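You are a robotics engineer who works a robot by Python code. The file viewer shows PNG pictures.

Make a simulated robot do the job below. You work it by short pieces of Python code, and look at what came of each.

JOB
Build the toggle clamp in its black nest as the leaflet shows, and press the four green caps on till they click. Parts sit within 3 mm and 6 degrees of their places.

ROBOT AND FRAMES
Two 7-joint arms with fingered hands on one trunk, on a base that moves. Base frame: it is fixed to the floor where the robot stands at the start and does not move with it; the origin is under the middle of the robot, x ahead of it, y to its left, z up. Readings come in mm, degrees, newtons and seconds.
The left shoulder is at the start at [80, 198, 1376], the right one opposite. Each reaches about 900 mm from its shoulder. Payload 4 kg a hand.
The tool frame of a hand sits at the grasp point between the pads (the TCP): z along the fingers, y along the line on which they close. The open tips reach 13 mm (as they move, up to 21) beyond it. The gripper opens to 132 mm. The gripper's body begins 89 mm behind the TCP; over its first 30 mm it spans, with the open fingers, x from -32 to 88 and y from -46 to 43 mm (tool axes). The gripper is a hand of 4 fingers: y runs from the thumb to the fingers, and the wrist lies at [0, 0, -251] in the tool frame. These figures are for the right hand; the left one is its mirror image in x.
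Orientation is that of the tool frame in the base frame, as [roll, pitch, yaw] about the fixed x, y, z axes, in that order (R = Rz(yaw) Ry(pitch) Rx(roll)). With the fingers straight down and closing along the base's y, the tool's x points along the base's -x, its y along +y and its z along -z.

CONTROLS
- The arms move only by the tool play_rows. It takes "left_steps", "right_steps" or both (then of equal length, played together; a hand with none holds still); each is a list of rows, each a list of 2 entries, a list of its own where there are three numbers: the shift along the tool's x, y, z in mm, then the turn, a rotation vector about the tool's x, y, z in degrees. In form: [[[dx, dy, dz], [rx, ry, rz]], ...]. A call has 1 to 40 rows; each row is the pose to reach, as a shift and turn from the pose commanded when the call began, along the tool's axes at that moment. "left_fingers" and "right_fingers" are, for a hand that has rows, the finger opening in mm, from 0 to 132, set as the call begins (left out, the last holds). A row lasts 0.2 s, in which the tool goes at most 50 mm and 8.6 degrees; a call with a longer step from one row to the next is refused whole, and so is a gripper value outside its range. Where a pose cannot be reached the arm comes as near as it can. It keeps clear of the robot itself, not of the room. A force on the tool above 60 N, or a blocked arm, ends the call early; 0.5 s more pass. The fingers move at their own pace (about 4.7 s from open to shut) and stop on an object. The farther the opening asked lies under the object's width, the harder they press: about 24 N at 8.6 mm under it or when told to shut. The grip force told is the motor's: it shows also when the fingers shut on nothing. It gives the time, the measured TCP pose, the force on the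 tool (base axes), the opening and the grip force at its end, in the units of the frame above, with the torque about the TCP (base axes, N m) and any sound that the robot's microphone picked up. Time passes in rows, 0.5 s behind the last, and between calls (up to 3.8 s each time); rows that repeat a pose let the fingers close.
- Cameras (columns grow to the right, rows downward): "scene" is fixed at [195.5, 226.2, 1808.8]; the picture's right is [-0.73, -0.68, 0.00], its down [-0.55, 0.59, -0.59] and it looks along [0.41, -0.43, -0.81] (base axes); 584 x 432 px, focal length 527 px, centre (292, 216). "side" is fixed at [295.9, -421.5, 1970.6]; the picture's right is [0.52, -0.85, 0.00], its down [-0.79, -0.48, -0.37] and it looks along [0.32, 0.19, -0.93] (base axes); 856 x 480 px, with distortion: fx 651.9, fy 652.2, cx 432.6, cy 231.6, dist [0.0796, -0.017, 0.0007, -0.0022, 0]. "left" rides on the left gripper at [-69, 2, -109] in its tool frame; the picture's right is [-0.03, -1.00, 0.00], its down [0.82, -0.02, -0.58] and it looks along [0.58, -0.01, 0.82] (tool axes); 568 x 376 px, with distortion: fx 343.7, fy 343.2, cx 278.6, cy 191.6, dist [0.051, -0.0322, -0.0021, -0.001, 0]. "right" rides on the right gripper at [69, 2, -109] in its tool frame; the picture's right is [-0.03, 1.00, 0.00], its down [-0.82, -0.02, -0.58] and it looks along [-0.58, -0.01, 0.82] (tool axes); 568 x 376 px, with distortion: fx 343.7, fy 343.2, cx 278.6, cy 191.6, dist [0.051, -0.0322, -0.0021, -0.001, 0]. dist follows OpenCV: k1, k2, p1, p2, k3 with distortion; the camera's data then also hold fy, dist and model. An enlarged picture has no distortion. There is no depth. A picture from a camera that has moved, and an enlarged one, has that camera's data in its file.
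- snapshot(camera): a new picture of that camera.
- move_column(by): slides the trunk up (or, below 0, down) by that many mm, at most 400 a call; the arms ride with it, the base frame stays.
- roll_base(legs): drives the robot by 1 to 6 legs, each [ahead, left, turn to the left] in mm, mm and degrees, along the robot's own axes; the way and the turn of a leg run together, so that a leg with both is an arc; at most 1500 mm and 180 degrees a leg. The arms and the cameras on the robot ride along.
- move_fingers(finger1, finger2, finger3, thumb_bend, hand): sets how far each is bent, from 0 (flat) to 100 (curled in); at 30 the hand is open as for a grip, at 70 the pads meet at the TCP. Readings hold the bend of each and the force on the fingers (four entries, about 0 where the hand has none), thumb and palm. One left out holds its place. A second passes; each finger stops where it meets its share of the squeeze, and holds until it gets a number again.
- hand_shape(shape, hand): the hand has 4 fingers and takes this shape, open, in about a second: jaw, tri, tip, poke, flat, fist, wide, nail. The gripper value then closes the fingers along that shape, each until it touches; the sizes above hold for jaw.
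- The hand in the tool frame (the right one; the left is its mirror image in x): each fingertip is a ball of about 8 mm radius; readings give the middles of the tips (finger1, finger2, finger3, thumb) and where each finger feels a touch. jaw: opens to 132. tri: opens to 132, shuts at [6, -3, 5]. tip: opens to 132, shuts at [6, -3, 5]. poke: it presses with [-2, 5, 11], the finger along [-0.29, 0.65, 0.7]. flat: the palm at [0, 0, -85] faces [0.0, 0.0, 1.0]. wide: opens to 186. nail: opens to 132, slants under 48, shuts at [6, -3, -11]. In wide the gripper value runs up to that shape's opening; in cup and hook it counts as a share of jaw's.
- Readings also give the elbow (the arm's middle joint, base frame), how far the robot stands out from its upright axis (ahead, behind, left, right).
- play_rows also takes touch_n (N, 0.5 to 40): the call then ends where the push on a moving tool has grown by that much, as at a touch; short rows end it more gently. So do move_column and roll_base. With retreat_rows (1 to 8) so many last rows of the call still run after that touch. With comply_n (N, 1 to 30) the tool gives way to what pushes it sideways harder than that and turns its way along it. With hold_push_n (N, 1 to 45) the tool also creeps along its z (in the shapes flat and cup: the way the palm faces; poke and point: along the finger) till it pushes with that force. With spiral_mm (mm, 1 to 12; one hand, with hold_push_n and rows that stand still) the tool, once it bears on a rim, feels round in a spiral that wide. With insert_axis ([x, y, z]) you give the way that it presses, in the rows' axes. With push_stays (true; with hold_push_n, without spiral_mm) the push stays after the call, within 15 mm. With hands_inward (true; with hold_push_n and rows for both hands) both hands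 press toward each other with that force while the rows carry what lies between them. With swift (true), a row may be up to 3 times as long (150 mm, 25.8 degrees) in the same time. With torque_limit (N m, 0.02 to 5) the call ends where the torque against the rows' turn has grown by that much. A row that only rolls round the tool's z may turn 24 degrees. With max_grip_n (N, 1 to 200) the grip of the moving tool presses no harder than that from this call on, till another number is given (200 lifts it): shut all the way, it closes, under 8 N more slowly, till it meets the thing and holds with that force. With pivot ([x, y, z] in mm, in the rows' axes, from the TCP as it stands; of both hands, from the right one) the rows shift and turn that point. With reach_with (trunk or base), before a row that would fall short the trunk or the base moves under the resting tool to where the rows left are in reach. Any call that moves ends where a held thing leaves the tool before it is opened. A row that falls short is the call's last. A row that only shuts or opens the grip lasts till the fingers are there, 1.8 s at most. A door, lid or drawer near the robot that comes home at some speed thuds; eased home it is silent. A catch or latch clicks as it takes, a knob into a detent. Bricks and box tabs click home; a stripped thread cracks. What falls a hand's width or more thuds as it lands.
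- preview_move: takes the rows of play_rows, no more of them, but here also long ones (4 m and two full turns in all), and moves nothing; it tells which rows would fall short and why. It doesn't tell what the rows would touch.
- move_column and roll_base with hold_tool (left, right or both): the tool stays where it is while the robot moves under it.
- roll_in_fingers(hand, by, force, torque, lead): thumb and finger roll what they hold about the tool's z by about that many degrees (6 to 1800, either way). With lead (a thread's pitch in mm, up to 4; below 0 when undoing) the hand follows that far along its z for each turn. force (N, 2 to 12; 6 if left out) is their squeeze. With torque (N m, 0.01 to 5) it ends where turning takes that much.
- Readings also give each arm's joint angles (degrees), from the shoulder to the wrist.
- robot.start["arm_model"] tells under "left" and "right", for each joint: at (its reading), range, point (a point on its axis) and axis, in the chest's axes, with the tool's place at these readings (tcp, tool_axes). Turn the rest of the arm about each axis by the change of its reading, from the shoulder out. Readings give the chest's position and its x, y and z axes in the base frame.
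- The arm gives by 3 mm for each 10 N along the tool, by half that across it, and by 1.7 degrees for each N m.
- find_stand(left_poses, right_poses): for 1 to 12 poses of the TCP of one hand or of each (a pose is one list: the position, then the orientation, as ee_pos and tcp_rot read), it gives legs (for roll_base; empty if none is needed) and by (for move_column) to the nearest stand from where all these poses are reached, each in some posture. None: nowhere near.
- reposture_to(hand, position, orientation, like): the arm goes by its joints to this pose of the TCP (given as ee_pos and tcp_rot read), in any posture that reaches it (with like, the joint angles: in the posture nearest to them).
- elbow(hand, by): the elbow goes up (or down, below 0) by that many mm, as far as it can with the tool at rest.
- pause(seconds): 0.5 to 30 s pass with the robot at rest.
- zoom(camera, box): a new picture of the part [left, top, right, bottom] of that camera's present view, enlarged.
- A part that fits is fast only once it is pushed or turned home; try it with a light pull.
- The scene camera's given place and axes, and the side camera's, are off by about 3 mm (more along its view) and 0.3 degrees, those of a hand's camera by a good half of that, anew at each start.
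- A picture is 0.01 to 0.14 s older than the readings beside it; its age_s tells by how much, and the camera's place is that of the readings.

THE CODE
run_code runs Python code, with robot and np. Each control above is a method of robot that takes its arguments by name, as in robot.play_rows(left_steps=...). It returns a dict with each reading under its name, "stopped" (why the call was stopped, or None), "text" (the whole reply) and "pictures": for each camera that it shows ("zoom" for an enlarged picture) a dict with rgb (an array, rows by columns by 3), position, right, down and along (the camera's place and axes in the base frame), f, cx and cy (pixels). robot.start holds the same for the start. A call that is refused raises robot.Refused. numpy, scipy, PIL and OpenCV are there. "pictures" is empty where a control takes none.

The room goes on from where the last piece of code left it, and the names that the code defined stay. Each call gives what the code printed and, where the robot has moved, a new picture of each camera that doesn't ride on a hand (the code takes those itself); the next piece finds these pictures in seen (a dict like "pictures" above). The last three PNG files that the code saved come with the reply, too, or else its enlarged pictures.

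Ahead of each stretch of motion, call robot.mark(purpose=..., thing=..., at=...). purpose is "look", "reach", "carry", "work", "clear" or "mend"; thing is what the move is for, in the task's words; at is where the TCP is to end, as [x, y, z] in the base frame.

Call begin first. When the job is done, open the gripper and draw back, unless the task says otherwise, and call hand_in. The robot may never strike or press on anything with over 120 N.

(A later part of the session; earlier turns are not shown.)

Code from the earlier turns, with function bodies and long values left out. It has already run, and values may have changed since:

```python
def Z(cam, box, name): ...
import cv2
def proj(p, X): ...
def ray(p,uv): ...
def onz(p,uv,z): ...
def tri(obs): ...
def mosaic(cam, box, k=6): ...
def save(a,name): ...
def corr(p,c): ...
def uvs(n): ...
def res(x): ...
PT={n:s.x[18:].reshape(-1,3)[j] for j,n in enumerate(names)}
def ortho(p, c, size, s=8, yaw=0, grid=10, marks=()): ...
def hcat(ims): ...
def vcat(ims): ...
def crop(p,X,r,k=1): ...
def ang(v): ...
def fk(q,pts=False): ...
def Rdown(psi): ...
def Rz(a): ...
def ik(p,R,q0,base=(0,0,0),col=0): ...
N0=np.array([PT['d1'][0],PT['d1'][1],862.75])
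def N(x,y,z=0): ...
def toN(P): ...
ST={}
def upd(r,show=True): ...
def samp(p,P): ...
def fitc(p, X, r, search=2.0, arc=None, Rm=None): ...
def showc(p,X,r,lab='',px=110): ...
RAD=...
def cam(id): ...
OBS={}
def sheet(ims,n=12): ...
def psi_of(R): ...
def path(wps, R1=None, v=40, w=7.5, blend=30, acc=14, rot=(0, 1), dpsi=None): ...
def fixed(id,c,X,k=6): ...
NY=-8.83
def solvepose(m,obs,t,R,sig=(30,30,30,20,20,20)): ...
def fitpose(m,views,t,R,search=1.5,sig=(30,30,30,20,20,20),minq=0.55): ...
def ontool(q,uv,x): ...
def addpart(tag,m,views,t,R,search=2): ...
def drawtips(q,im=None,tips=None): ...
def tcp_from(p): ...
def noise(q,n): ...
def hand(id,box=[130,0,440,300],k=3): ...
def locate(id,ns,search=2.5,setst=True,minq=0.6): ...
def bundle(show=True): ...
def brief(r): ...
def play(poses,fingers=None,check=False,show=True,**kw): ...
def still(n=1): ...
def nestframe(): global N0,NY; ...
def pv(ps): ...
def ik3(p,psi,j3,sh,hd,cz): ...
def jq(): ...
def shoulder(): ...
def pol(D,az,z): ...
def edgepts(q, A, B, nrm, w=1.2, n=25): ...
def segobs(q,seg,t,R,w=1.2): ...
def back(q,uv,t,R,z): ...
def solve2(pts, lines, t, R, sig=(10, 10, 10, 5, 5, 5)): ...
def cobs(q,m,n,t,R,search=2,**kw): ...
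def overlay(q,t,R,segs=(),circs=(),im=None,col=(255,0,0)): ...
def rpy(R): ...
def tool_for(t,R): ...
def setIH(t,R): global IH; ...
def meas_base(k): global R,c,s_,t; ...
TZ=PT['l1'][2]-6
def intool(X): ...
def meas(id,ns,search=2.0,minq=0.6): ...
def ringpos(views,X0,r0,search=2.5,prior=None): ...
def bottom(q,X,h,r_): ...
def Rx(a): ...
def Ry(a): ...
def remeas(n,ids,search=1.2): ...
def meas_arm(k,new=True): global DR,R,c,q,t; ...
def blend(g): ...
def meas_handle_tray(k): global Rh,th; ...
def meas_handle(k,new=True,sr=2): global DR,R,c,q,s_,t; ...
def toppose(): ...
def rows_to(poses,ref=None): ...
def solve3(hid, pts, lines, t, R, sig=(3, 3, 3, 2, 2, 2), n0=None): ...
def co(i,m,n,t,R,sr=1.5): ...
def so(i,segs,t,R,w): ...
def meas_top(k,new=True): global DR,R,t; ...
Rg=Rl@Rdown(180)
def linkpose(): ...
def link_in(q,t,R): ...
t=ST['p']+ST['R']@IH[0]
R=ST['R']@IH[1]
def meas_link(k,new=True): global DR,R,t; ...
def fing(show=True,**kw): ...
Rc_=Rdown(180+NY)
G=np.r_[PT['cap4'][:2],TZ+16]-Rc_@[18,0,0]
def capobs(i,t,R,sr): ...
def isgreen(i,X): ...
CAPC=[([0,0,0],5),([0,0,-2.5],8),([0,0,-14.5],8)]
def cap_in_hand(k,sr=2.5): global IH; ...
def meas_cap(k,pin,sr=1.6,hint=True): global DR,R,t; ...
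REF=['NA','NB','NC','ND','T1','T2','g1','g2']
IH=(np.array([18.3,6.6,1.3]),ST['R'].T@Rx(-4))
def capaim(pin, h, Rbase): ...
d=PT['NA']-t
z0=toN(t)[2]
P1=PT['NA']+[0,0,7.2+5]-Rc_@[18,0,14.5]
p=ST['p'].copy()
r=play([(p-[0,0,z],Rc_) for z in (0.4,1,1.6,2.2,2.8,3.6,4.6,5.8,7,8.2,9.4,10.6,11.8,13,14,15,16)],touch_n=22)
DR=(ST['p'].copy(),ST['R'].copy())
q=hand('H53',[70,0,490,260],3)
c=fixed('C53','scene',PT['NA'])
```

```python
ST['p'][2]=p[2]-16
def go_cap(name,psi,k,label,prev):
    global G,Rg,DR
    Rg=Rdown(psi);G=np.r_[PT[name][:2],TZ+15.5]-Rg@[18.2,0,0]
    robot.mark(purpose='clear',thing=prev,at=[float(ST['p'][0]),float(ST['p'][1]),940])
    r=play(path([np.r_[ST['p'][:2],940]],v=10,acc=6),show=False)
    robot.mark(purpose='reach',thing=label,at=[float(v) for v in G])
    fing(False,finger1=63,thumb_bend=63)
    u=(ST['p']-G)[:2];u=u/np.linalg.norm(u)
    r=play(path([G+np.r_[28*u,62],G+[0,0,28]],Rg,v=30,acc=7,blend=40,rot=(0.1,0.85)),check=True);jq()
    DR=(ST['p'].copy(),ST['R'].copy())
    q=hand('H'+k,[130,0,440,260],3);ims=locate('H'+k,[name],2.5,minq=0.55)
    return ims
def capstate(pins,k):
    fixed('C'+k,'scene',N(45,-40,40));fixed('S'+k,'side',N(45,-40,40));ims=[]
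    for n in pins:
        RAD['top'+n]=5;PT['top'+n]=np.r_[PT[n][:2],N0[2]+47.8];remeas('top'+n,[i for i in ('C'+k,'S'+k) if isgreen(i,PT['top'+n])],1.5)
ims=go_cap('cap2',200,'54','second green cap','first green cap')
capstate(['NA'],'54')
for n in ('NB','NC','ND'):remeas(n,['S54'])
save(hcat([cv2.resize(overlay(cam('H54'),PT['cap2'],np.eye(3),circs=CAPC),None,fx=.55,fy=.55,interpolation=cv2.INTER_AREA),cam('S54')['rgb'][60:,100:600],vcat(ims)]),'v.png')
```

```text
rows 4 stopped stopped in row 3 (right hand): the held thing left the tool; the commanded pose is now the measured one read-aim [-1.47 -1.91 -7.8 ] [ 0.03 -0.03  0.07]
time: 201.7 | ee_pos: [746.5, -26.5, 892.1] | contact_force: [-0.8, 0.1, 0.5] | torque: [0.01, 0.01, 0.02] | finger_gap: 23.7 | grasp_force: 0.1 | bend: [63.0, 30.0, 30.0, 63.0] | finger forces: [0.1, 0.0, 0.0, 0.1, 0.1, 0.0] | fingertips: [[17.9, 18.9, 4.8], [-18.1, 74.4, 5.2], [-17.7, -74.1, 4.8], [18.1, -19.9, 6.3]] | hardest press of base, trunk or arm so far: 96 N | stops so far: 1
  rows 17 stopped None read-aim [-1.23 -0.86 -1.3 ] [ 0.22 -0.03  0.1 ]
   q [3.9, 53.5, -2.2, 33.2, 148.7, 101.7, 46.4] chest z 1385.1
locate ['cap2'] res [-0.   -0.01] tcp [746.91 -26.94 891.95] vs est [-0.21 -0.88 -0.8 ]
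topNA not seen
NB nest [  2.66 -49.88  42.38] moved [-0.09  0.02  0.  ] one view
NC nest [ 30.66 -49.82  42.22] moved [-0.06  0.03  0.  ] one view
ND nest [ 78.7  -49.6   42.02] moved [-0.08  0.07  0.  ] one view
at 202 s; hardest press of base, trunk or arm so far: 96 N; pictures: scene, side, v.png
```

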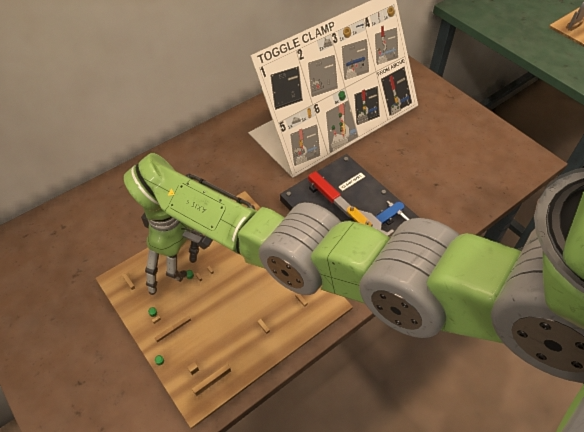

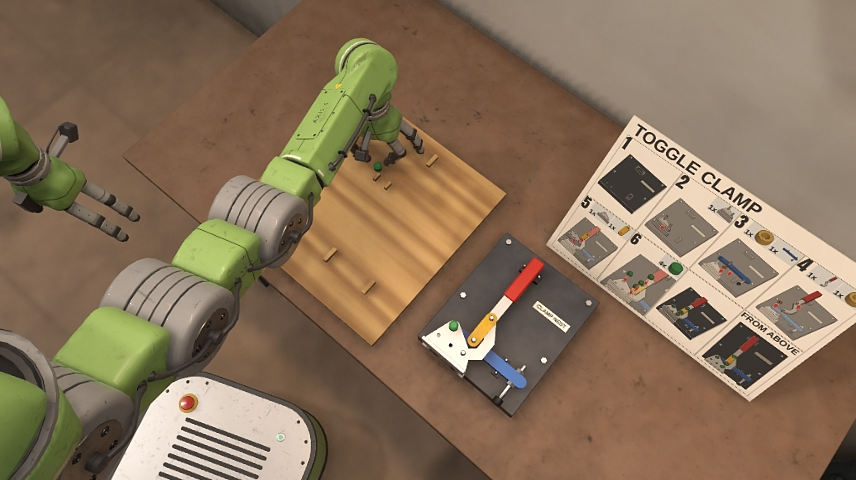

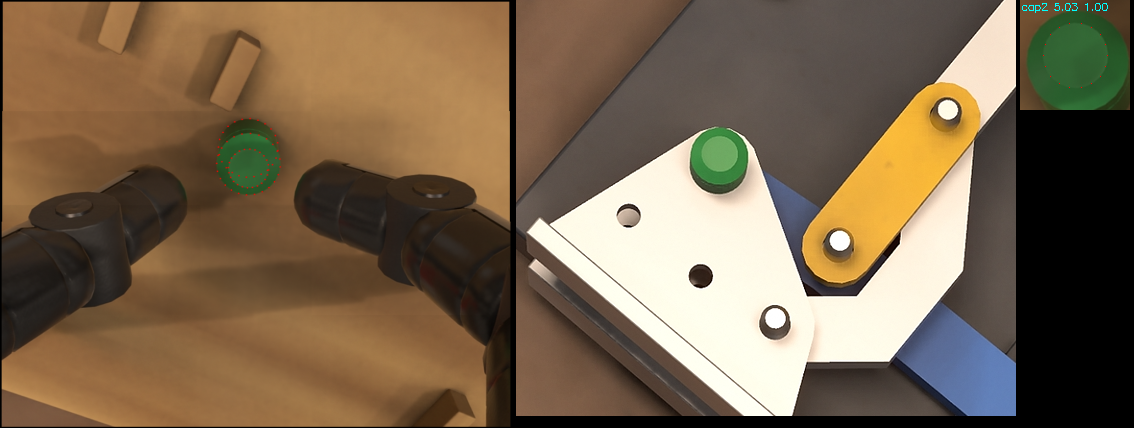

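```python
def isgreen(i,X):
    c_=samp(cam(i),np.array(X,float).reshape(1,1,3))[0,0];return c_[1]>1.3*c_[0] and c_[2]>0.8*c_[0] and c_[1]>1.2*c_[2]
X=onz(cam('S54'),proj(cam('S54'),fitc(cam('S54'),PT['topNA'],5,1.5)[0]),N0[2]+47.8);print('cap A top',toN(X),toN(PT['NA']),isgreen('S54',PT['topNA']),isgreen('S51',PT['topNA']))
blend(0.75);keep=(ST['p'].copy(),ST['R'].copy());cz=ST['r']['chest position'][2]
r=upd(robot.move_column(by=-19,touch_n=3),False);print(r['stopped'],r['chest position'][2]-cz,ST['p']-keep[0])
ST['p']=keep[0]+[0,0,r['chest position'][2]-cz];ST['R']=keep[1]
def down_cap(name,k):
    global DR
    w=[G+[0,0,min(16,(ST['p'][2]-G[2])*0.6)],G]
    r=play(path(w,Rg,v=5,acc=3,blend=5,rot=(0,.5)),touch_n=3,show=False)
    DR=(ST['p'].copy(),ST['R'].copy())
    q=hand('H'+k,[150,20,420,260],3);ims=locate('H'+k,[name],2.2,minq=0.5);print('cap in tool',intool(PT[name]),r['right_fingertips'])
    save(hcat([cv2.resize(q['rgb'],None,fx=.5,fy=.5,interpolation=cv2.INTER_AREA),vcat(ims)]),'v.png')
down_cap('cap2','55')
```

```text
cap A top [26.89 -9.91 47.8 ] [26.93 -9.94 42.38] True False
None -16.299999999999955 [  1.44  -2.47 -19.65]
  rows 4 stopped stopped in row 4 (right hand): the force on the tool changed by as much as was asked; the commanded pose now lies on the row's line, as far along as the tool got read-aim [-0.33 -1.56 -1.4 ] [0.12 0.26 0.1 ]
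locate ['cap2'] res [-0.01 -0.  ] tcp [747.22 -26.53 864.04] vs est [-0.46 -0.66  0.04]
cap in tool [17.41  0.67 -0.32] [[17.9, 19.4, 5.2], [-18.1, 74.4, 5.2], [-17.7, -74.1, 4.8], [18.1, -19.9, 6.3]]
at 205 s; hardest press of base, trunk or arm so far: 96 N; pictures: scene, side, v.png
```

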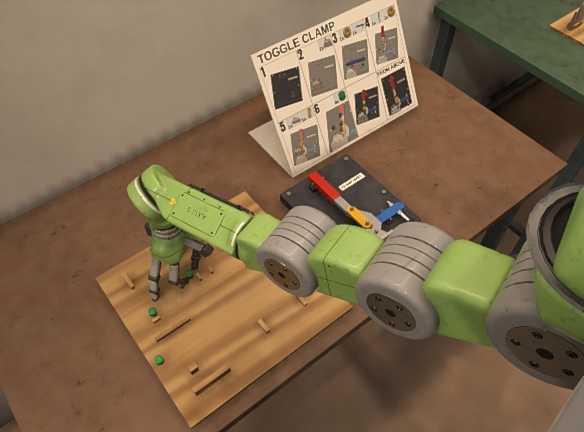

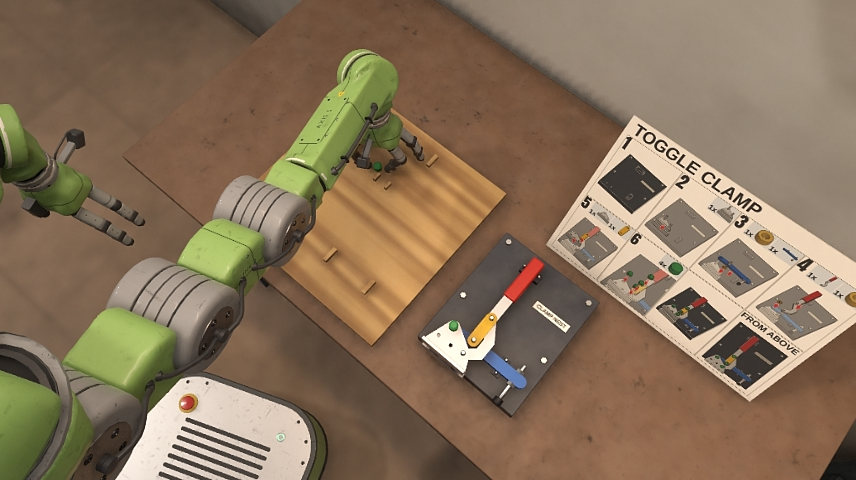

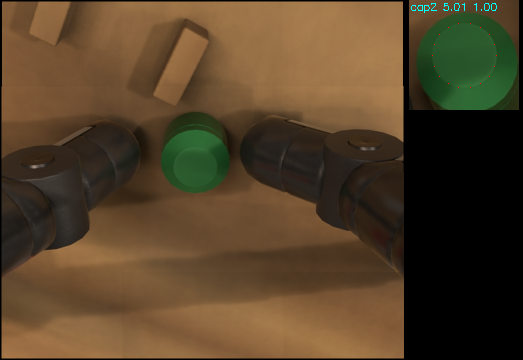

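```python
blend(0.8);r=play([(G-[0,0,0.2],Rg)],show=False)
def pinch(name,k):
    global IH
    r=fing(finger1=68.5,thumb_bend=67.8)
    q=hand('H'+k,[150,20,420,260],3);tp=np.array(r['right_fingertips']);IH=(np.array([18.2,(tp[0,1]+tp[3,1])/2,ST['p'][2]-PT[name][2]]),ST['R'].T);cap_in_hand(k)
    save(cv2.resize(overlay(q,q['tp']+q['tR']@IH[0],q['tR']@IH[1],circs=CAPC),None,fx=.6,fy=.6,interpolation=cv2.INTER_AREA),'v.png')
pinch('cap2','56')
```

```text
rows 1 stopped None read-aim [-0.33 -0.46  0.3 ] [0.15 0.16 0.1 ]
time: 207.0 | ee_pos: [747.4, -26.2, 865.8] | contact_force: [0.0, -0.2, 0.4] | mean force: [-0.28, -0.18, 0.28] | torque: [0.0, 0.04, 0.0] | finger_gap: 12.7 | grasp_force: 4.3 | bend: [66.0, 30.0, 30.0, 67.0] | finger forces: [4.1, 0.1, 0.0, 0.0, 4.2, 0.0] | fingertips: [[17.7, 15.0, 6.6], [-18.1, 74.4, 5.2], [-17.7, -74.1, 4.8], [18.2, -13.1, 5.6]] | touch: [[17.5, 8.3, 6.6], -, -, [17.9, -6.0, 6.5]] | hardest press of base, trunk or arm so far: 96 N | stops so far: 1
   H56  0.93 1.00 1.00  res [-0.04 -0.04  0.05  0.05 -0.01 -0.01] sd [0.19 0.08 0.4  0.32 0.34 1.  ]
   H56  0.93 1.00 1.00  res [-0.02 -0.05  0.03  0.06 -0.   -0.01] sd [0.19 0.08 0.4  0.31 0.35 1.  ]
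cap in tool [17.6   0.34  0.86] axis tilt [-0.69  0.48]
at 207 s; hardest press of base, trunk or arm so far: 96 N; pictures: scene, side, v.png
```

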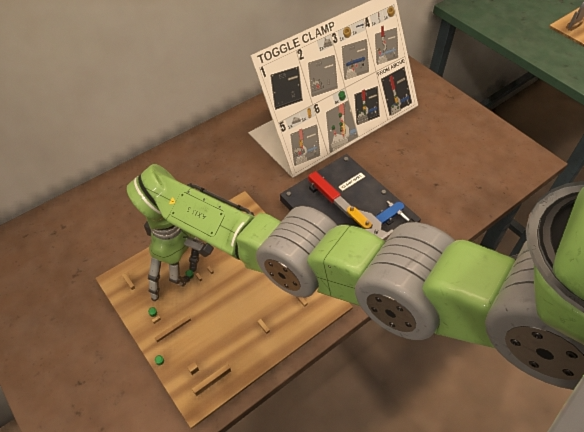

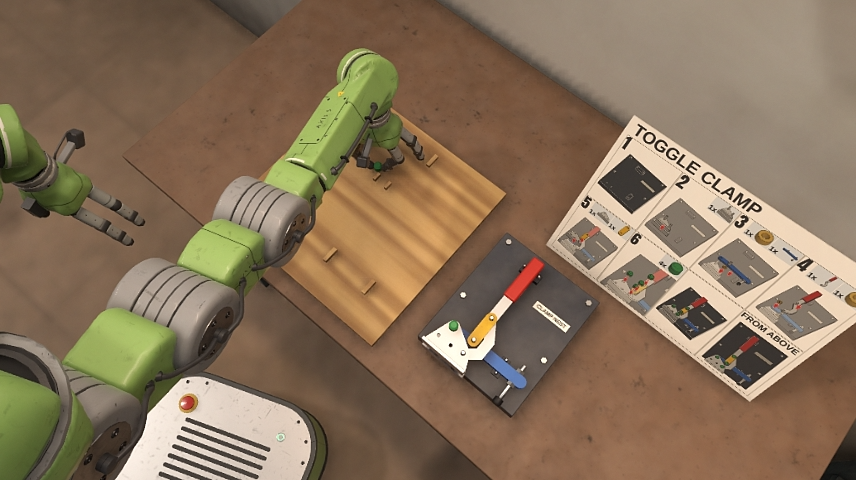

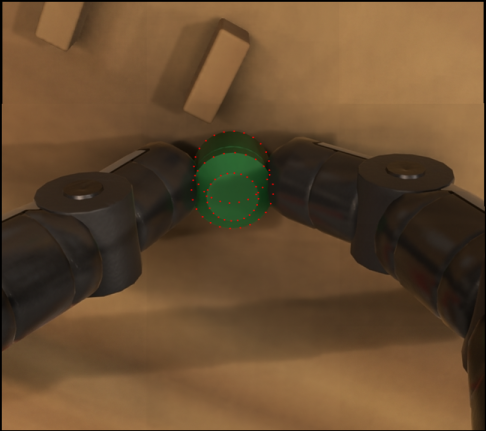

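```python
REF=[n for n in REF if n!='NA']+['topNA'];PT['topNA']=X.copy()
def carry_cap(pin,k,label):
    Hh,Rt=capaim(pin,5,Rc_)
    robot.mark(purpose='carry',thing=label,at=[float(v) for v in Hh-[0,0,12]])
    p=ST['p'].copy();u=(p-Hh)[:2];u/=np.linalg.norm(u)
    r=play(path([p+np.r_[-4*u,60],Hh+np.r_[22*u,19],Hh],Rt,v=28,acc=6,blend=40,rot=(0.15,0.9)),check=True,show=False);jq();print(r['right_finger forces'])
    meas_cap(k,pin,2.2)
carry_cap('NB','57','second green cap onto the right base pin')
```

```text
rows 21 stopped None read-aim [-0.11  0.71  1.2 ] [-0.46 -0.12  0.16]
   q [46.8, 0.3, 40.4, 72.2, 119.0, 149.3, 2.8] chest z 1367.0
[4.4, 0.0, 0.0, 0.0, 4.5, 0.1]
locate ['NC', 'ND', 'T1', 'T2', 'g2'] res [ 0.04 -0.04  0.04  0.   -0.02  0.03 -0.02 -0.01 -0.05  0.01] tcp [ 516.28 -357.9   929.17] vs est [ 0.23 -0.85  0.67]
   H57  0.82 1.00 0.97   C57  0.37x 0.62x 0.50x   S57  0.57 0.29x 0.76
  res [-0.06 -0.07  0.25  0.04 -0.11 -0.02  0.04  0.   -0.04 -0.06  0.05 -0.03  0.05 -0.01 -0.    0.06 -0.02  0.01 -0.04  0.  ] sd [0.1  0.06 0.33 0.3  0.27 1.  ]
   H57  0.88 1.00 0.94   C57  0.76 0.74x 0.56x   S57  0.46x 0.29x 0.71x
  res [-0.05 -0.1   0.04  0.1  -0.   -0.01 -0.02 -0.    0.05 -0.04  0.04  0.   -0.01  0.05 -0.02 -0.   -0.05  0.  ] sd [0.09 0.11 0.2  0.33 0.33 1.  ]
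top [  2.81 -49.06  64.09] mouth-pin [ 0.3  -0.38  7.27] tilt [-0.61  4.74] hand vs est [ 0.22 -0.84  0.66]
in tool [17.71  1.66 -0.13]
at 212 s; hardest press of base, trunk or arm so far: 96 N; pictures: scene, side, v.png
```

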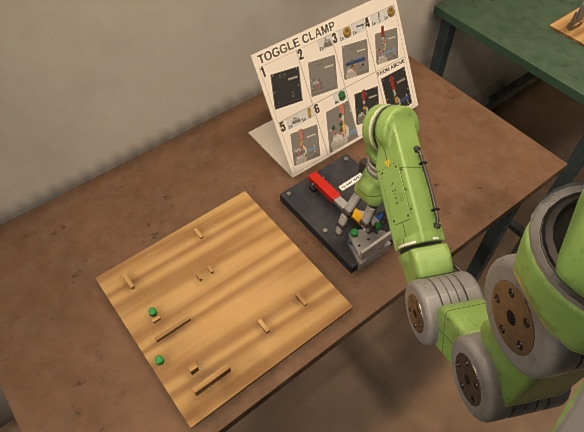

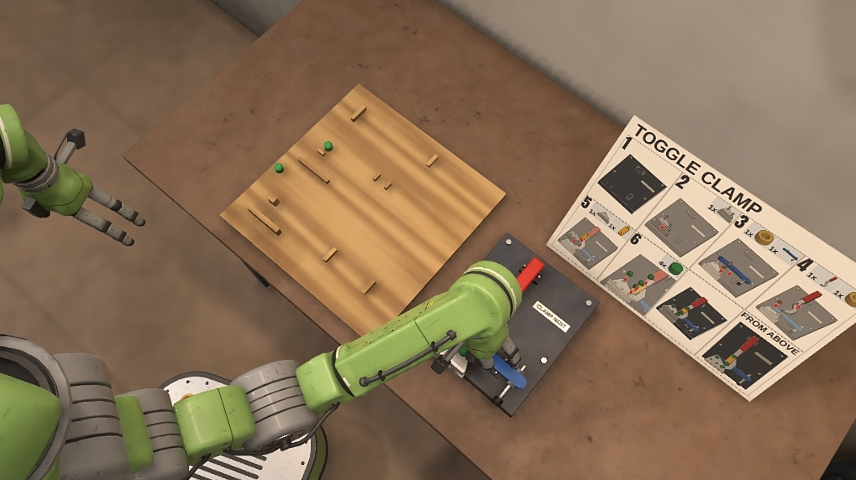

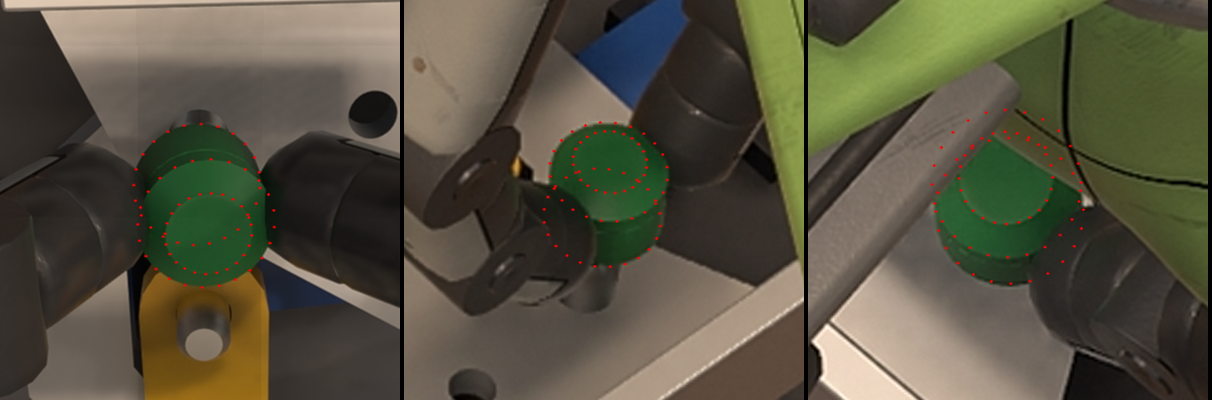

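```python
def set_cap(pin,k):
    blend(0.75);P1,Rt=capaim(pin,2,ST['R']);IHR=IH[1].copy()
    r=play(path([P1],Rt,v=2.5,acc=2.5,w=2.2),touch_n=3,show=False)
    meas_cap(k+'a',pin)
    m=t+ST['R']@IHR@[0,0,-14.5];d=PT[pin]-m;d[2]=0;print('miss',d)
    if np.linalg.norm(d)>1.8 or r['stopped']:return False
    p=ST['p']+0.7*d;z0=toN(t)[2]
    r=play([(p+[0,0,z-z0],ST['R']) for z in (z0-.7,57.3,56.3,55.2,54,52.6,51.2,50,49,48.3)],touch_n=4)
    meas_cap(k+'b',pin,2);return True
set_cap('NB','58')
```

```text
rows 4 stopped None read-aim [0.09 1.45 0.78] [-0.    0.02 -0.12]
locate ['NC', 'T1', 'T2', 'g2'] res [ 0.08 -0.05 -0.    0.02 -0.03  0.03 -0.03 -0.  ] tcp [ 516.23 -357.73  923.69] vs est [ 0.21  0.7  -0.05]
   H58a  0.88 0.94 0.97   C58a  0.40x 0.62x 0.62x
  res [-0.03 -0.07  0.04  0.1  -0.01 -0.01  0.08 -0.05  0.01  0.01 -0.04  0.04 -0.03 -0.  ] sd [0.33 0.1  0.68 0.33 0.43 1.  ]
   H58a  0.87 0.94 0.97   C58a  0.66 0.65x 0.56x
  res [-0.02 -0.01  0.02  0.15 -0.   -0.01  0.03  0.06  0.08 -0.07  0.    0.   -0.03  0.01 -0.03 -0.01] sd [0.08 0.09 0.17 0.32 0.31 1.  ]
top [  2.83 -48.89  59.18] mouth-pin [0.03 0.88 2.3 ] tilt [0.53 0.4 ] hand vs est [ 0.31  0.7  -0.07]
in tool [17.72  1.7  -0.31]
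miss [-0.25 -0.95  0.  ]
time: 215.7 | ee_pos: [516.7, -359.2, 913.6] | contact_force: [0.6, 0.1, 0.7] | torque: [0.02, -0.02, 0.01] | finger_gap: 12.6 | grasp_force: 4.4 | bend: [65.0, 30.0, 30.0, 66.0] | finger forces: [4.5, 0.0, 0.1, 0.0, 4.6, 0.0] | fingertips: [[18.1, 16.4, 5.8], [-18.1, 74.4, 5.2], [-17.7, -74.1, 4.8], [17.8, -12.3, 3.9]] | touch: [[18.5, 9.8, 5.8], -, -, [17.8, -5.7, 4.6]] | hardest press of base, trunk or arm so far: 96 N | stops so far: 1
  rows 10 stopped None read-aim [ 0.55 -0.81  0.81] [-0.1  -0.22 -0.1 ]
locate ['NC', 'T1', 'g2'] res [ 0.04 -0.03 -0.01  0.02 -0.03  0.01] tcp [ 516.15 -358.87  913.29] vs est [-0.08 -0.36  0.39]
   H58b  0.92 0.97 1.00   C58b  0.34x 0.62x 0.62x
  res [-0.05 -0.01  0.06  0.01 -0.01 -0.    0.03 -0.03 -0.01  0.02 -0.02  0.01] sd [0.32 0.09 0.68 0.34 0.38 1.  ]
   H58b  0.92 0.97 1.00   C58b  0.66 0.65x 0.65x
  res [-0.06 -0.06  0.07  0.02 -0.01 -0.   -0.02 -0.03  0.03 -0.02 -0.01  0.03 -0.02  0.02] sd [0.08 0.09 0.17 0.34 0.31 1.  ]
top [  2.7  -49.93  48.91] mouth-pin [ 0.16 -0.12 -7.97] tilt [-0.48  0.28] hand vs est [-0.11 -0.34  0.38]
in tool [17.83  1.81 -0.43]
at 216 s; hardest press of base, trunk or arm so far: 96 N; pictures: scene, side, v.png
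```

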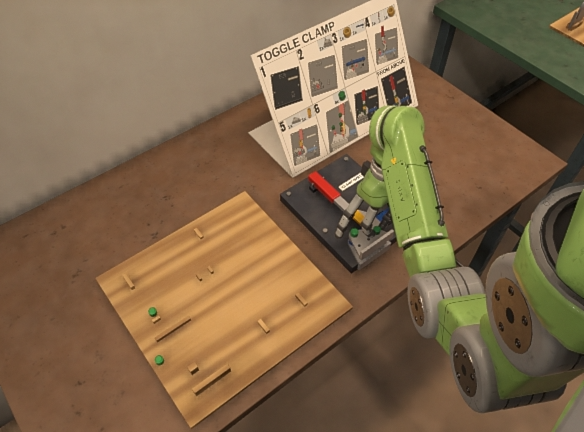

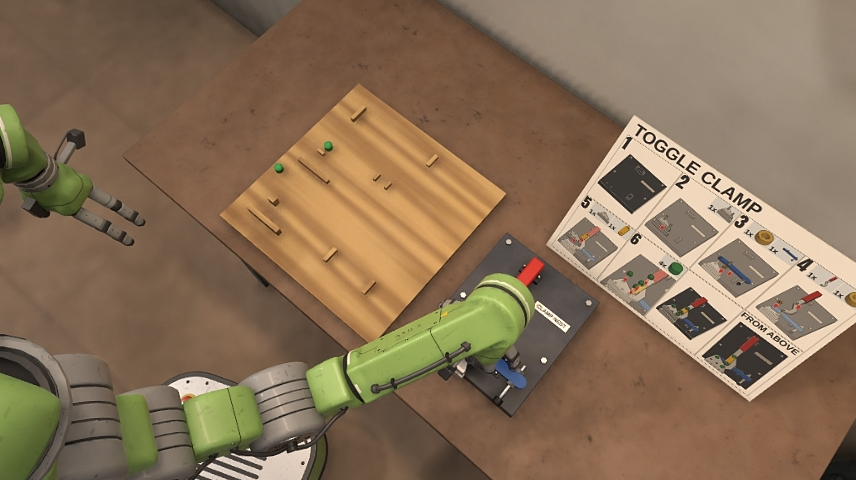

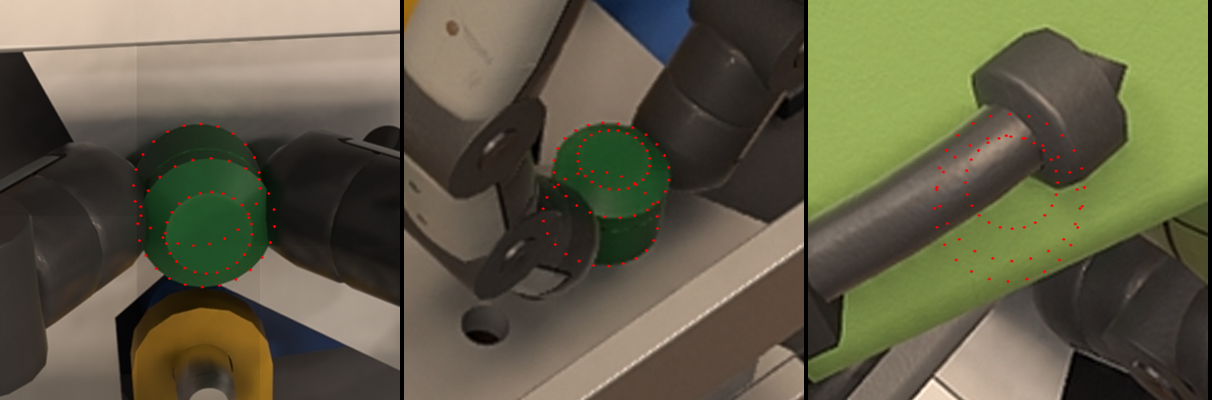

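```python
def press_cap(pin,k,label):
    global DR
    robot.mark(purpose='work',thing=label,at=[float(v) for v in PT[pin]+[0,0,5]-Rc_@[18,0,12.5]])
    tp=np.array(ST['r']['right_fingertips'])
    r=fing(False,finger1=float(70-(tp[0,1]+5.5-7.7)/1.66),thumb_bend=float(70-(-tp[3,1]+5.5-7.7)/1.66));print(r['right_finger forces'],r['right_finger_gap'])
    p=ST['p'].copy();P1=PT[pin]+[0,0,6.6+4.5]-Rc_@[18.2,0,14.5]
    r=play(path([p+[0,0,17],P1],Rc_,v=8,acc=5,blend=4,rot=(0.5,1)),show=False)
    assert not r['stopped']
    r=fing(False,finger1=70.6,thumb_bend=70.6)
    DR=(ST['p'].copy(),ST['R'].copy())
    hand('H'+k,[70,0,490,260],3);locate('H'+k,[n for n in REF if n!=pin],2.5,minq=0.7);print('pin in tool',intool(PT[pin]))
    assert np.abs(intool(PT[pin])-[18.2,0,25.6]).max()<2.5
    p=ST['p'].copy();p[:2]+=0.7*(P1[:2]-p[:2]);ex=intool(PT[pin])[2]-25.15
    zs=np.array((0.4,1,1.7,2.5,3.4,4.6,5.8,7,8.4,9.8,11.2,12.6,14,15,16));zs=zs*(16+ex)/16
    r=play([(p-[0,0,z],Rc_) for z in zs],touch_n=22)
    c=fixed('C'+k,'scene',PT[pin]);q=hand('H'+k+'p',[130,0,440,260],3);locate('H'+k+'p',[n for n in REF if n!=pin],2.5,minq=0.7)
    ST['contact_z']=ST['p'][2]
    if not r['stopped']:ST['p'][2]=p[2]-zs[-1]
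    X=np.r_[PT[pin][:2],N0[2]+47.6]
    save(hcat([overlay(cam('H'+k+'p'),X,np.eye(3),circs=CAPC)[100:500,200:700],cv2.resize(overlay(c,X,np.eye(3),circs=CAPC[2:])[130:300,200:380],None,fx=2.4,fy=2.4)]),'v.png')
press_cap('NB','59','press the second green cap on till it clicks')
```

```text
[0.0, 0.0, 0.0, 0.1, 0.1, 0.0] 26.6
  rows 4 stopped None read-aim [-1.34  0.06  0.6 ] [ 0.33 -0.46 -0.34]
locate ['NC', 'ND', 'T1', 'T2', 'g2'] res [ 0.01 -0.05 -0.01  0.07  0.    0.05 -0.03 -0.02  0.03 -0.05] tcp [ 516.65 -356.8   933.38] vs est [ 0.1   0.34 -0.01]
pin in tool [18.18 -0.57 25.58]
time: 222.5 | ee_pos: [515.6, -355.2, 924.2] | contact_force: [-1.1, 4.8, 16.0] | torque: [0.2, 0.28, -0.07] | finger_gap: 0.9 | grasp_force: 9.0 | bend: [70.0, 30.0, 30.0, 70.0] | finger forces: [14.5, 0.1, 0.1, 0.0, 2.8, 0.0] | fingertips: [[17.4, 7.2, 4.7], [-18.1, 74.4, 5.2], [-17.7, -74.1, 4.8], [19.0, -7.6, 4.5]] | touch: [[17.3, 6.3, 14.1], -, -, [17.9, -6.1, 11.0]] | heard: snap | hardest press of base, trunk or arm so far: 96 N | stops so far: 1
  rows 15 stopped None read-aim [-1.12  1.85  7.25] [ 0.08 -0.11  0.06]
locate ['NC', 'ND', 'T1', 'T2', 'g2'] res [ 0.01 -0.02  0.04 -0.    0.01  0.03 -0.03 -0.01 -0.01 -0.01] tcp [ 516.44 -355.27  924.24] vs est [-0.11  1.51  0.04]
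at 223 s; hardest press of base, trunk or arm so far: 96 N; pictures: scene, side, v.png
```

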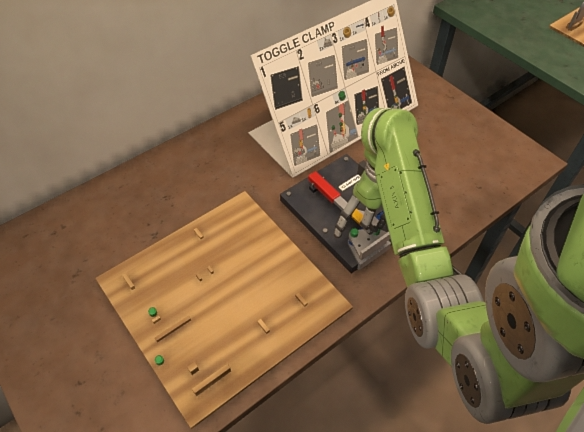

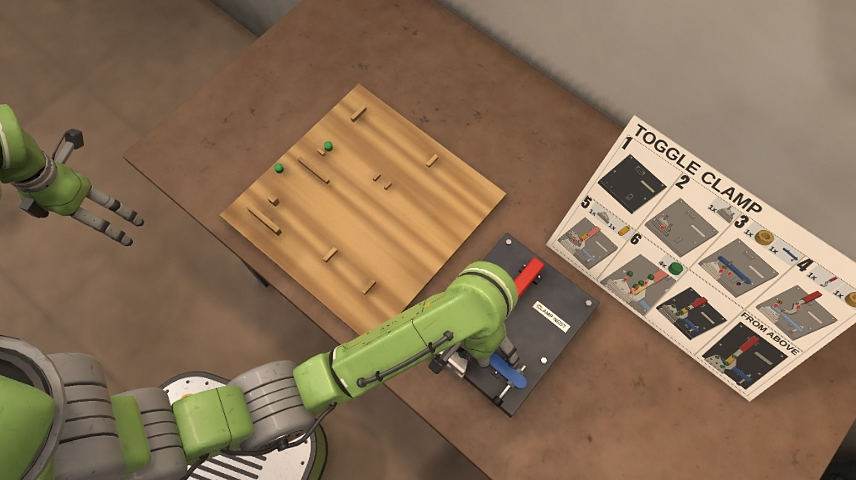

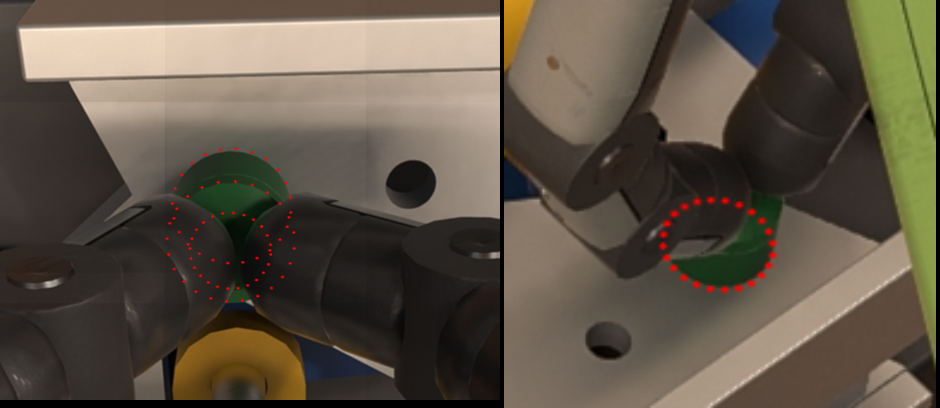

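```python
def go_cap(name,psi,k,label,prev,hh=28):
    global G,Rg,DR
    Rg=Rdown(psi);G=np.r_[PT[name][:2],TZ+15.5]-Rg@[18.2,0,0]
    robot.mark(purpose='clear',thing=prev,at=[float(ST['p'][0]),float(ST['p'][1]),945])
    r=play(path([np.r_[ST['p'][:2],ST['contact_z']+2.0]],v=6,acc=6),show=False);print(r['right_contact_force'])
    fing(False,finger1=63,thumb_bend=63)
    robot.mark(purpose='reach',thing=label,at=[float(v) for v in G])
    u=(ST['p']-G)[:2];u=u/np.linalg.norm(u)
    r=play(path([np.r_[ST['p'][:2]-4*u,948],G+np.r_[28*u,max(62,hh+12)],G+[0,0,hh]],Rg,v=30,acc=7,blend=40,rot=(0.2,0.85)),check=True,show=False);jq()
    assert not r['stopped']
    DR=(ST['p'].copy(),ST['R'].copy())
    q=hand('H'+k,[130,0,440,260],3);ims=locate('H'+k,[name],2.5,minq=0.55)
    return ims
ims=go_cap('cap1',168,'60','third green cap','second green cap',58)
capstate(['NA','NB'],'60')
for n in ('NC','ND'):remeas(n,['S60','C60'])
assert ('H60','cap1') in OBS
blend(0.75);keep=(ST['p'].copy(),ST['R'].copy());print('off',ST['p']-G)
assert np.abs((ST['p']-G)[:2]).max()<2.5
r=upd(robot.move_column(by=-43),False);print(r['stopped'],r['chest position'][2],ST['p']-keep[0])
ST['p']=keep[0]+[0,0,-43];ST['R']=keep[1]
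down_cap('cap1','61')
```

```text
rows 3 stopped stopped in row 3 (right hand): the held thing left the tool; the commanded pose is now the measured one read-aim [-0.84 -1.93  1.16] [ 0.05 -0.05  0.09]
[1.0, -0.3, 0.1]
  rows 21 stopped None read-aim [ 0.87 -1.63  0.3 ] [-0.14 -0.17  0.1 ]
   q [-5.4, 54.1, -0.3, 38.7, 143.0, 112.7, 82.3] chest z 1367.7
locate ['cap1'] res [0. 0.] tcp [736.77  68.33 923.71] vs est [ 0.2  -0.79  0.16]
topNA nest [26.91 -9.91 47.75] moved [-0.02  0.03 -0.05] [0.01 0.01]
topNB nest [  2.71 -49.87  47.79] moved [ 0.05  0.   -0.01] [0.02 0.02]
NC nest [ 30.67 -49.83  42.23] moved [ 0.01 -0.    0.01] [0.01 0.01]
ND nest [ 78.69 -49.61  42.12] moved [-0.01 -0.01  0.1 ] [0.01 0.01]
off [ 0.58 -1.4  58.27]
None 1324.6 [ -1.32   0.68 -42.47]
  rows 5 stopped None read-aim [-1.23 -0.23  0.3 ] [-0.22 -0.06 -0.  ]
locate ['cap1'] res [ 0.   -0.01] tcp [735.23  70.23 865.53] vs est [-0.72  0.33  0.08]
cap in tool [17.25 -0.1   1.19] [[18.7, 18.5, 5.4], [-18.1, 74.4, 5.2], [-17.7, -74.1, 4.8], [18.6, -19.5, 5.4]]
at 233 s; hardest press of base, trunk or arm so far: 96 N; pictures: scene, side, v.png
```

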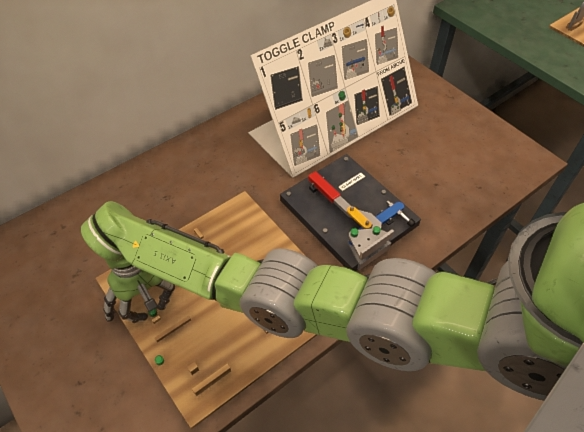

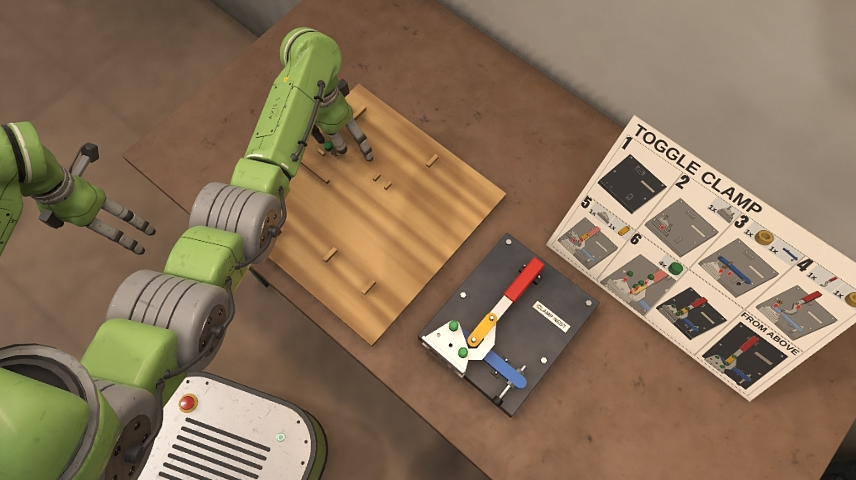

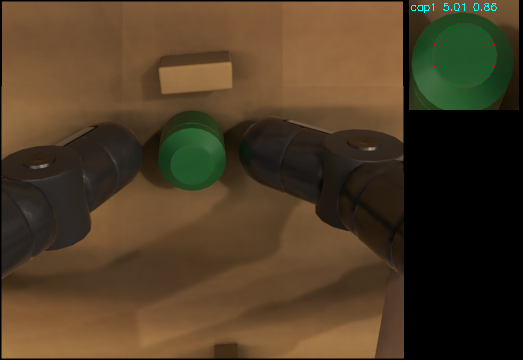

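```python
REF=[n for n in REF if n!='NB']+['topNB']
pinch('cap1','62')
ff=ST['r']['right_finger forces'];assert min(ff[0],ff[4])>2
Rc_=Rdown(180+NY-21)
carry_cap('NC','63',"third green cap onto the arm's pin")
```

```text
time: 234.0 | ee_pos: [735.2, 69.7, 865.8] | contact_force: [0.4, -0.2, -0.7] | mean force: [-0.12, 0.11, -0.09] | torque: [-0.01, 0.0, -0.04] | finger_gap: 12.9 | grasp_force: 3.8 | bend: [66.0, 30.0, 30.0, 67.0] | finger forces: [3.7, 0.0, 0.0, 0.1, 3.8, 0.0] | fingertips: [[17.9, 14.2, 6.3], [-18.1, 74.4, 5.2], [-17.7, -74.1, 4.8], [18.2, -14.5, 5.5]] | touch: [[17.8, 8.2, 6.9], -, -, [19.2, -8.5, 6.1]] | hardest press of base, trunk or arm so far: 96 N | stops so far: 1
   H62  0.88 1.00 1.00  res [ 0.   -0.05 -0.    0.06  0.   -0.01] sd [0.19 0.07 0.4  0.31 0.35 1.  ]
   H62  0.88 1.00 1.00  res [ 0.   -0.07 -0.    0.09  0.   -0.01] sd [0.19 0.07 0.4  0.31 0.36 1.  ]
cap in tool [17.43 -0.36  1.17] axis tilt [-0.61  0.3 ]
  rows 24 stopped None read-aim [ 0.27  0.34 -0.34] [ 0.06  0.06 -0.14]
   q [45.9, 4.9, 47.3, 63.0, 113.2, 156.0, 19.1] chest z 1324.2
[3.9, 0.1, 0.0, 0.0, 3.9, 0.1]
locate ['ND', 'g2', 'topNA', 'topNB'] res [-0.01 -0.01 -0.02  0.02  0.    0.01  0.02 -0.01] tcp [ 542.4  -367.32  927.5 ] vs est [ 0.54 -0.46 -0.37]
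   H63  0.89 1.00 1.00   C63  0.87 0.85 0.74x   S63  0.71 0.44x 0.76
  res [-0.03 -0.09 -0.    0.06 -0.03 -0.13  0.01  0.06  0.01 -0.09  0.   -0.06  0.04 -0.07  0.01  0.   -0.02  0.03  0.03  0.04  0.03  0.03] sd [0.05 0.05 0.11 0.26 0.29 1.  ]
   H63  0.89 1.00 1.00   C63  0.88 0.85 0.74x   S63  0.69 0.29x 0.76
  res [-0.02 -0.09 -0.    0.04 -0.03 -0.12  0.03  0.07  0.02 -0.08  0.02 -0.1   0.04 -0.08  0.01  0.   -0.02  0.03  0.03  0.04  0.02  0.03] sd [0.05 0.05 0.11 0.26 0.29 1.  ]
top [ 31.56 -49.35  61.39] mouth-pin [0.8  0.41 4.66] tilt [0.34 0.26] hand vs est [ 0.51 -0.45 -0.41]
in tool [17.47  0.3   0.93]
at 240 s; hardest press of base, trunk or arm so far: 96 N; pictures: scene, side, v.png
```

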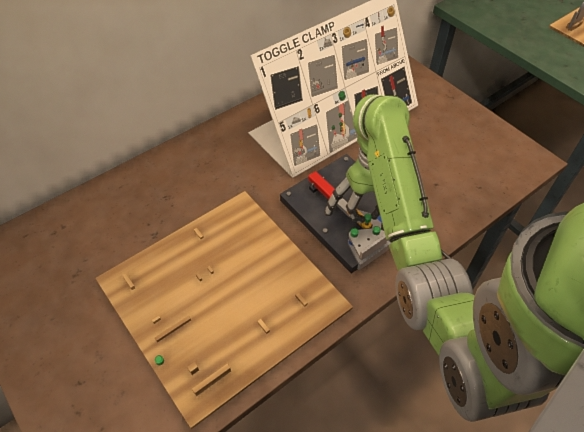

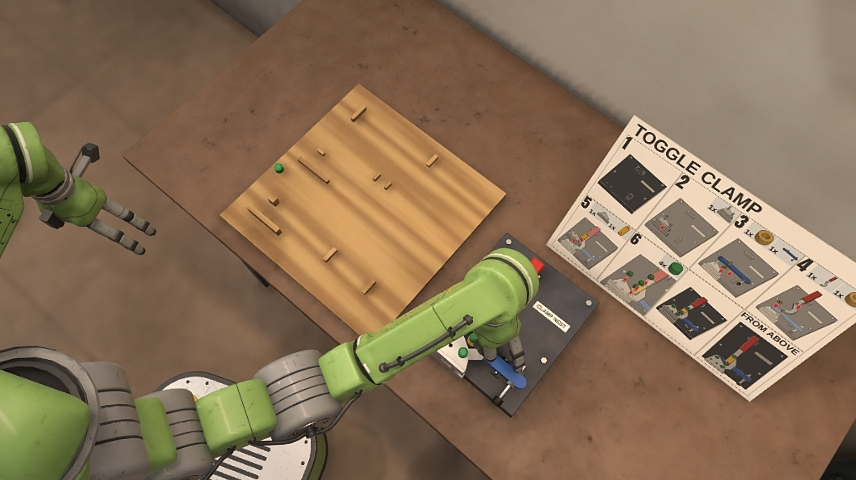

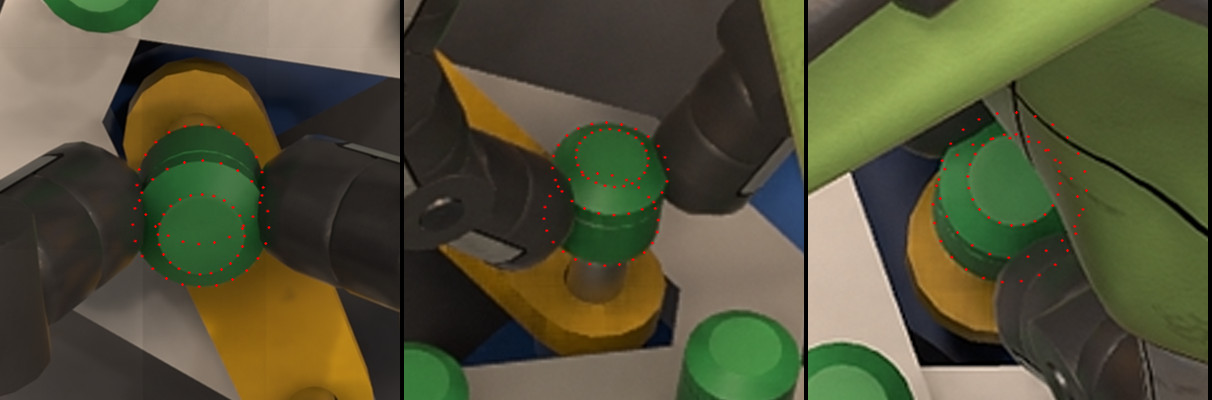

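```python
def set_cap_direct(pin,k):
    m=t+R@[0,0,-14.5];d=PT[pin]-m;d[2]=0;p=ST['p']+0.8*d;z0=toN(t)[2]
    zs=list(np.linspace(z0-1,57.3,4))+[56.2,55.1,53.9,52.5,51.1,49.9,48.9,48.2]
    r=play([(p+[0,0,z-z0],ST['R']) for z in zs],touch_n=4)
    meas_cap(k,pin,2)
set_cap_direct('NC','64')
```

```text
time: 242.6 | ee_pos: [541.3, -368.1, 915.6] | contact_force: [0.0, 0.0, -0.6] | torque: [0.01, -0.01, -0.02] | finger_gap: 12.5 | grasp_force: 3.8 | bend: [66.0, 30.0, 30.0, 67.0] | finger forces: [4.0, 0.0, 0.0, 0.2, 4.0, 0.1] | fingertips: [[17.1, 14.4, 6.2], [-18.1, 74.4, 5.2], [-17.7, -74.1, 4.8], [17.7, -12.6, 5.3]] | touch: [[17.4, 9.5, 5.5], -, -, [17.8, -6.6, 5.0]] | hardest press of base, trunk or arm so far: 96 N | stops so far: 1
  rows 12 stopped None read-aim [-0.39 -0.56  1.33] [ 0.2   0.01 -0.06]
locate ['ND', 'g2', 'topNA', 'topNB'] res [ 0.    0.01 -0.01  0.01  0.01 -0.   -0.   -0.01] tcp [ 541.49 -367.44  915.65] vs est [-0.14  0.18  1.18]
   H64  0.88 0.91 1.00   C64  0.84 0.88 0.74x   S64  0.68 0.50x 0.56x
  res [ 0.01 -0.06 -0.01  0.08  0.01 -0.02 -0.02  0.06  0.02 -0.07  0.    0.01 -0.    0.01 -0.01  0.01  0.   -0.   -0.   -0.  ] sd [0.05 0.05 0.11 0.29 0.3  1.  ]
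   H64  0.87 0.91 1.00   C64  0.83 0.85 0.76   S64  0.69 0.47x 0.76
  res [ 0.04 -0.04  0.01  0.09 -0.04 -0.03  0.01  0.    0.12 -0.15 -0.11  0.26 -0.08 -0.02  0.1   0.01 -0.    0.01  0.    0.    0.   -0.   -0.01 -0.01] sd [0.05 0.05 0.12 0.26 0.23 1.  ]
top [ 30.7  -49.59  49.77] mouth-pin [-0.05  0.12 -6.96] tilt [0.31 0.47] hand vs est [-0.14  0.19  1.19]
in tool [17.49  0.32  0.77]
at 243 s; hardest press of base, trunk or arm so far: 96 N; pictures: scene, side, v.png
```

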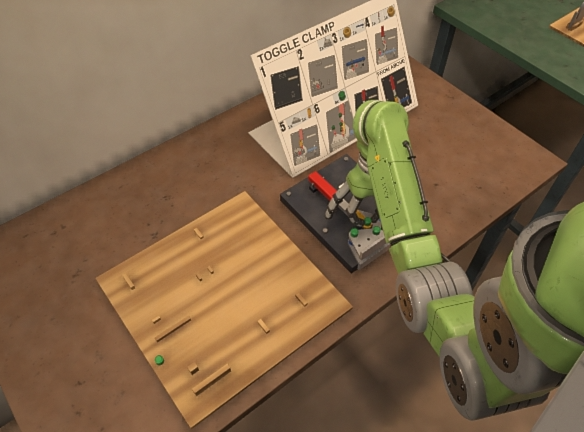

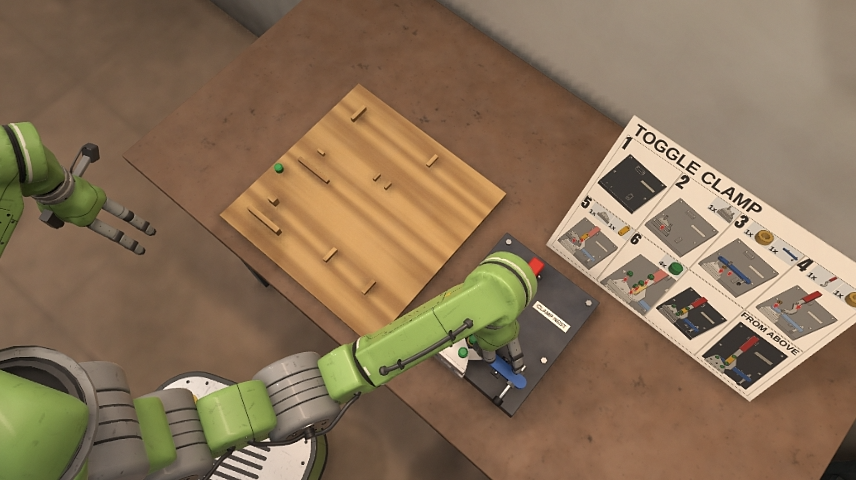

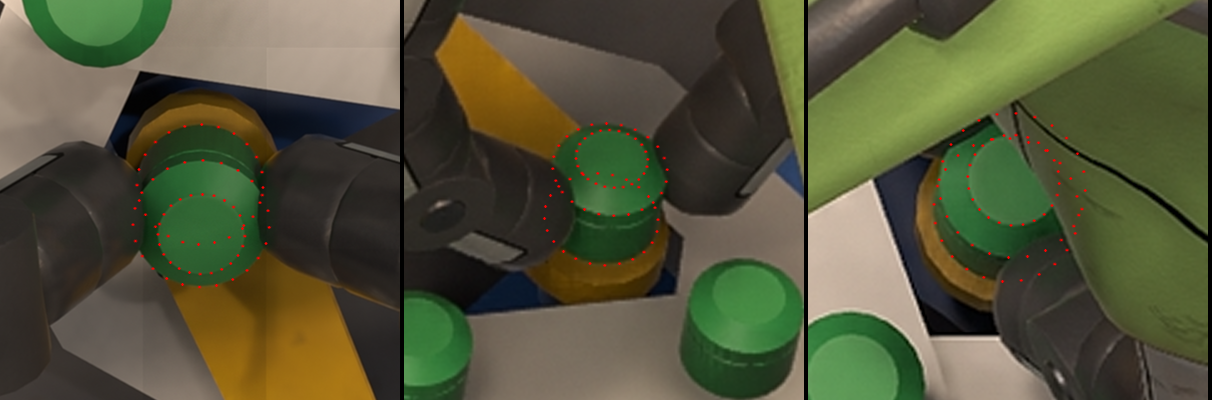

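```python
press_cap('NC','65','press the third green cap on till it clicks')
```

```text
[0.0, 0.0, 0.1, 0.0, 0.0, 0.0] 26.1
  rows 4 stopped None read-aim [-0.31  0.12 -0.56] [ 0.01  0.22 -0.04]
locate ['ND', 'g2', 'topNA', 'topNB'] res [-0.02 -0.05 -0.02 -0.    0.01  0.02  0.02  0.02] tcp [ 542.03 -367.89  932.54] vs est [-0.13 -0.19 -0.53]
pin in tool [18.06  0.22 25.03]
time: 249.7 | ee_pos: [542.5, -366.9, 923.8] | contact_force: [-0.6, 0.7, 12.1] | torque: [0.12, 0.21, 0.01] | finger_gap: 0.8 | grasp_force: 7.5 | bend: [69.0, 30.0, 30.0, 70.0] | finger forces: [6.6, 0.0, 0.0, 0.0, 9.0, 0.1] | fingertips: [[18.1, 9.4, 6.0], [-18.1, 74.4, 5.2], [-17.7, -74.1, 4.8], [18.8, -6.0, 5.3]] | touch: [[18.1, 7.0, 13.0], -, -, [19.6, -5.5, 10.8]] | heard: snap | hardest press of base, trunk or arm so far: 96 N | stops so far: 1
  rows 15 stopped None read-aim [0.34 0.88 7.14] [-0.01 -0.22  0.26]
locate ['ND', 'g2', 'topNA', 'topNB'] res [ 0.01 -0.    0.01  0.03 -0.03 -0.02 -0.   -0.01] tcp [ 542.58 -367.97  923.18] vs est [ 0.37 -0.32 -0.62]
at 250 s; hardest press of base, trunk or arm so far: 96 N; pictures: scene, side, v.png
```

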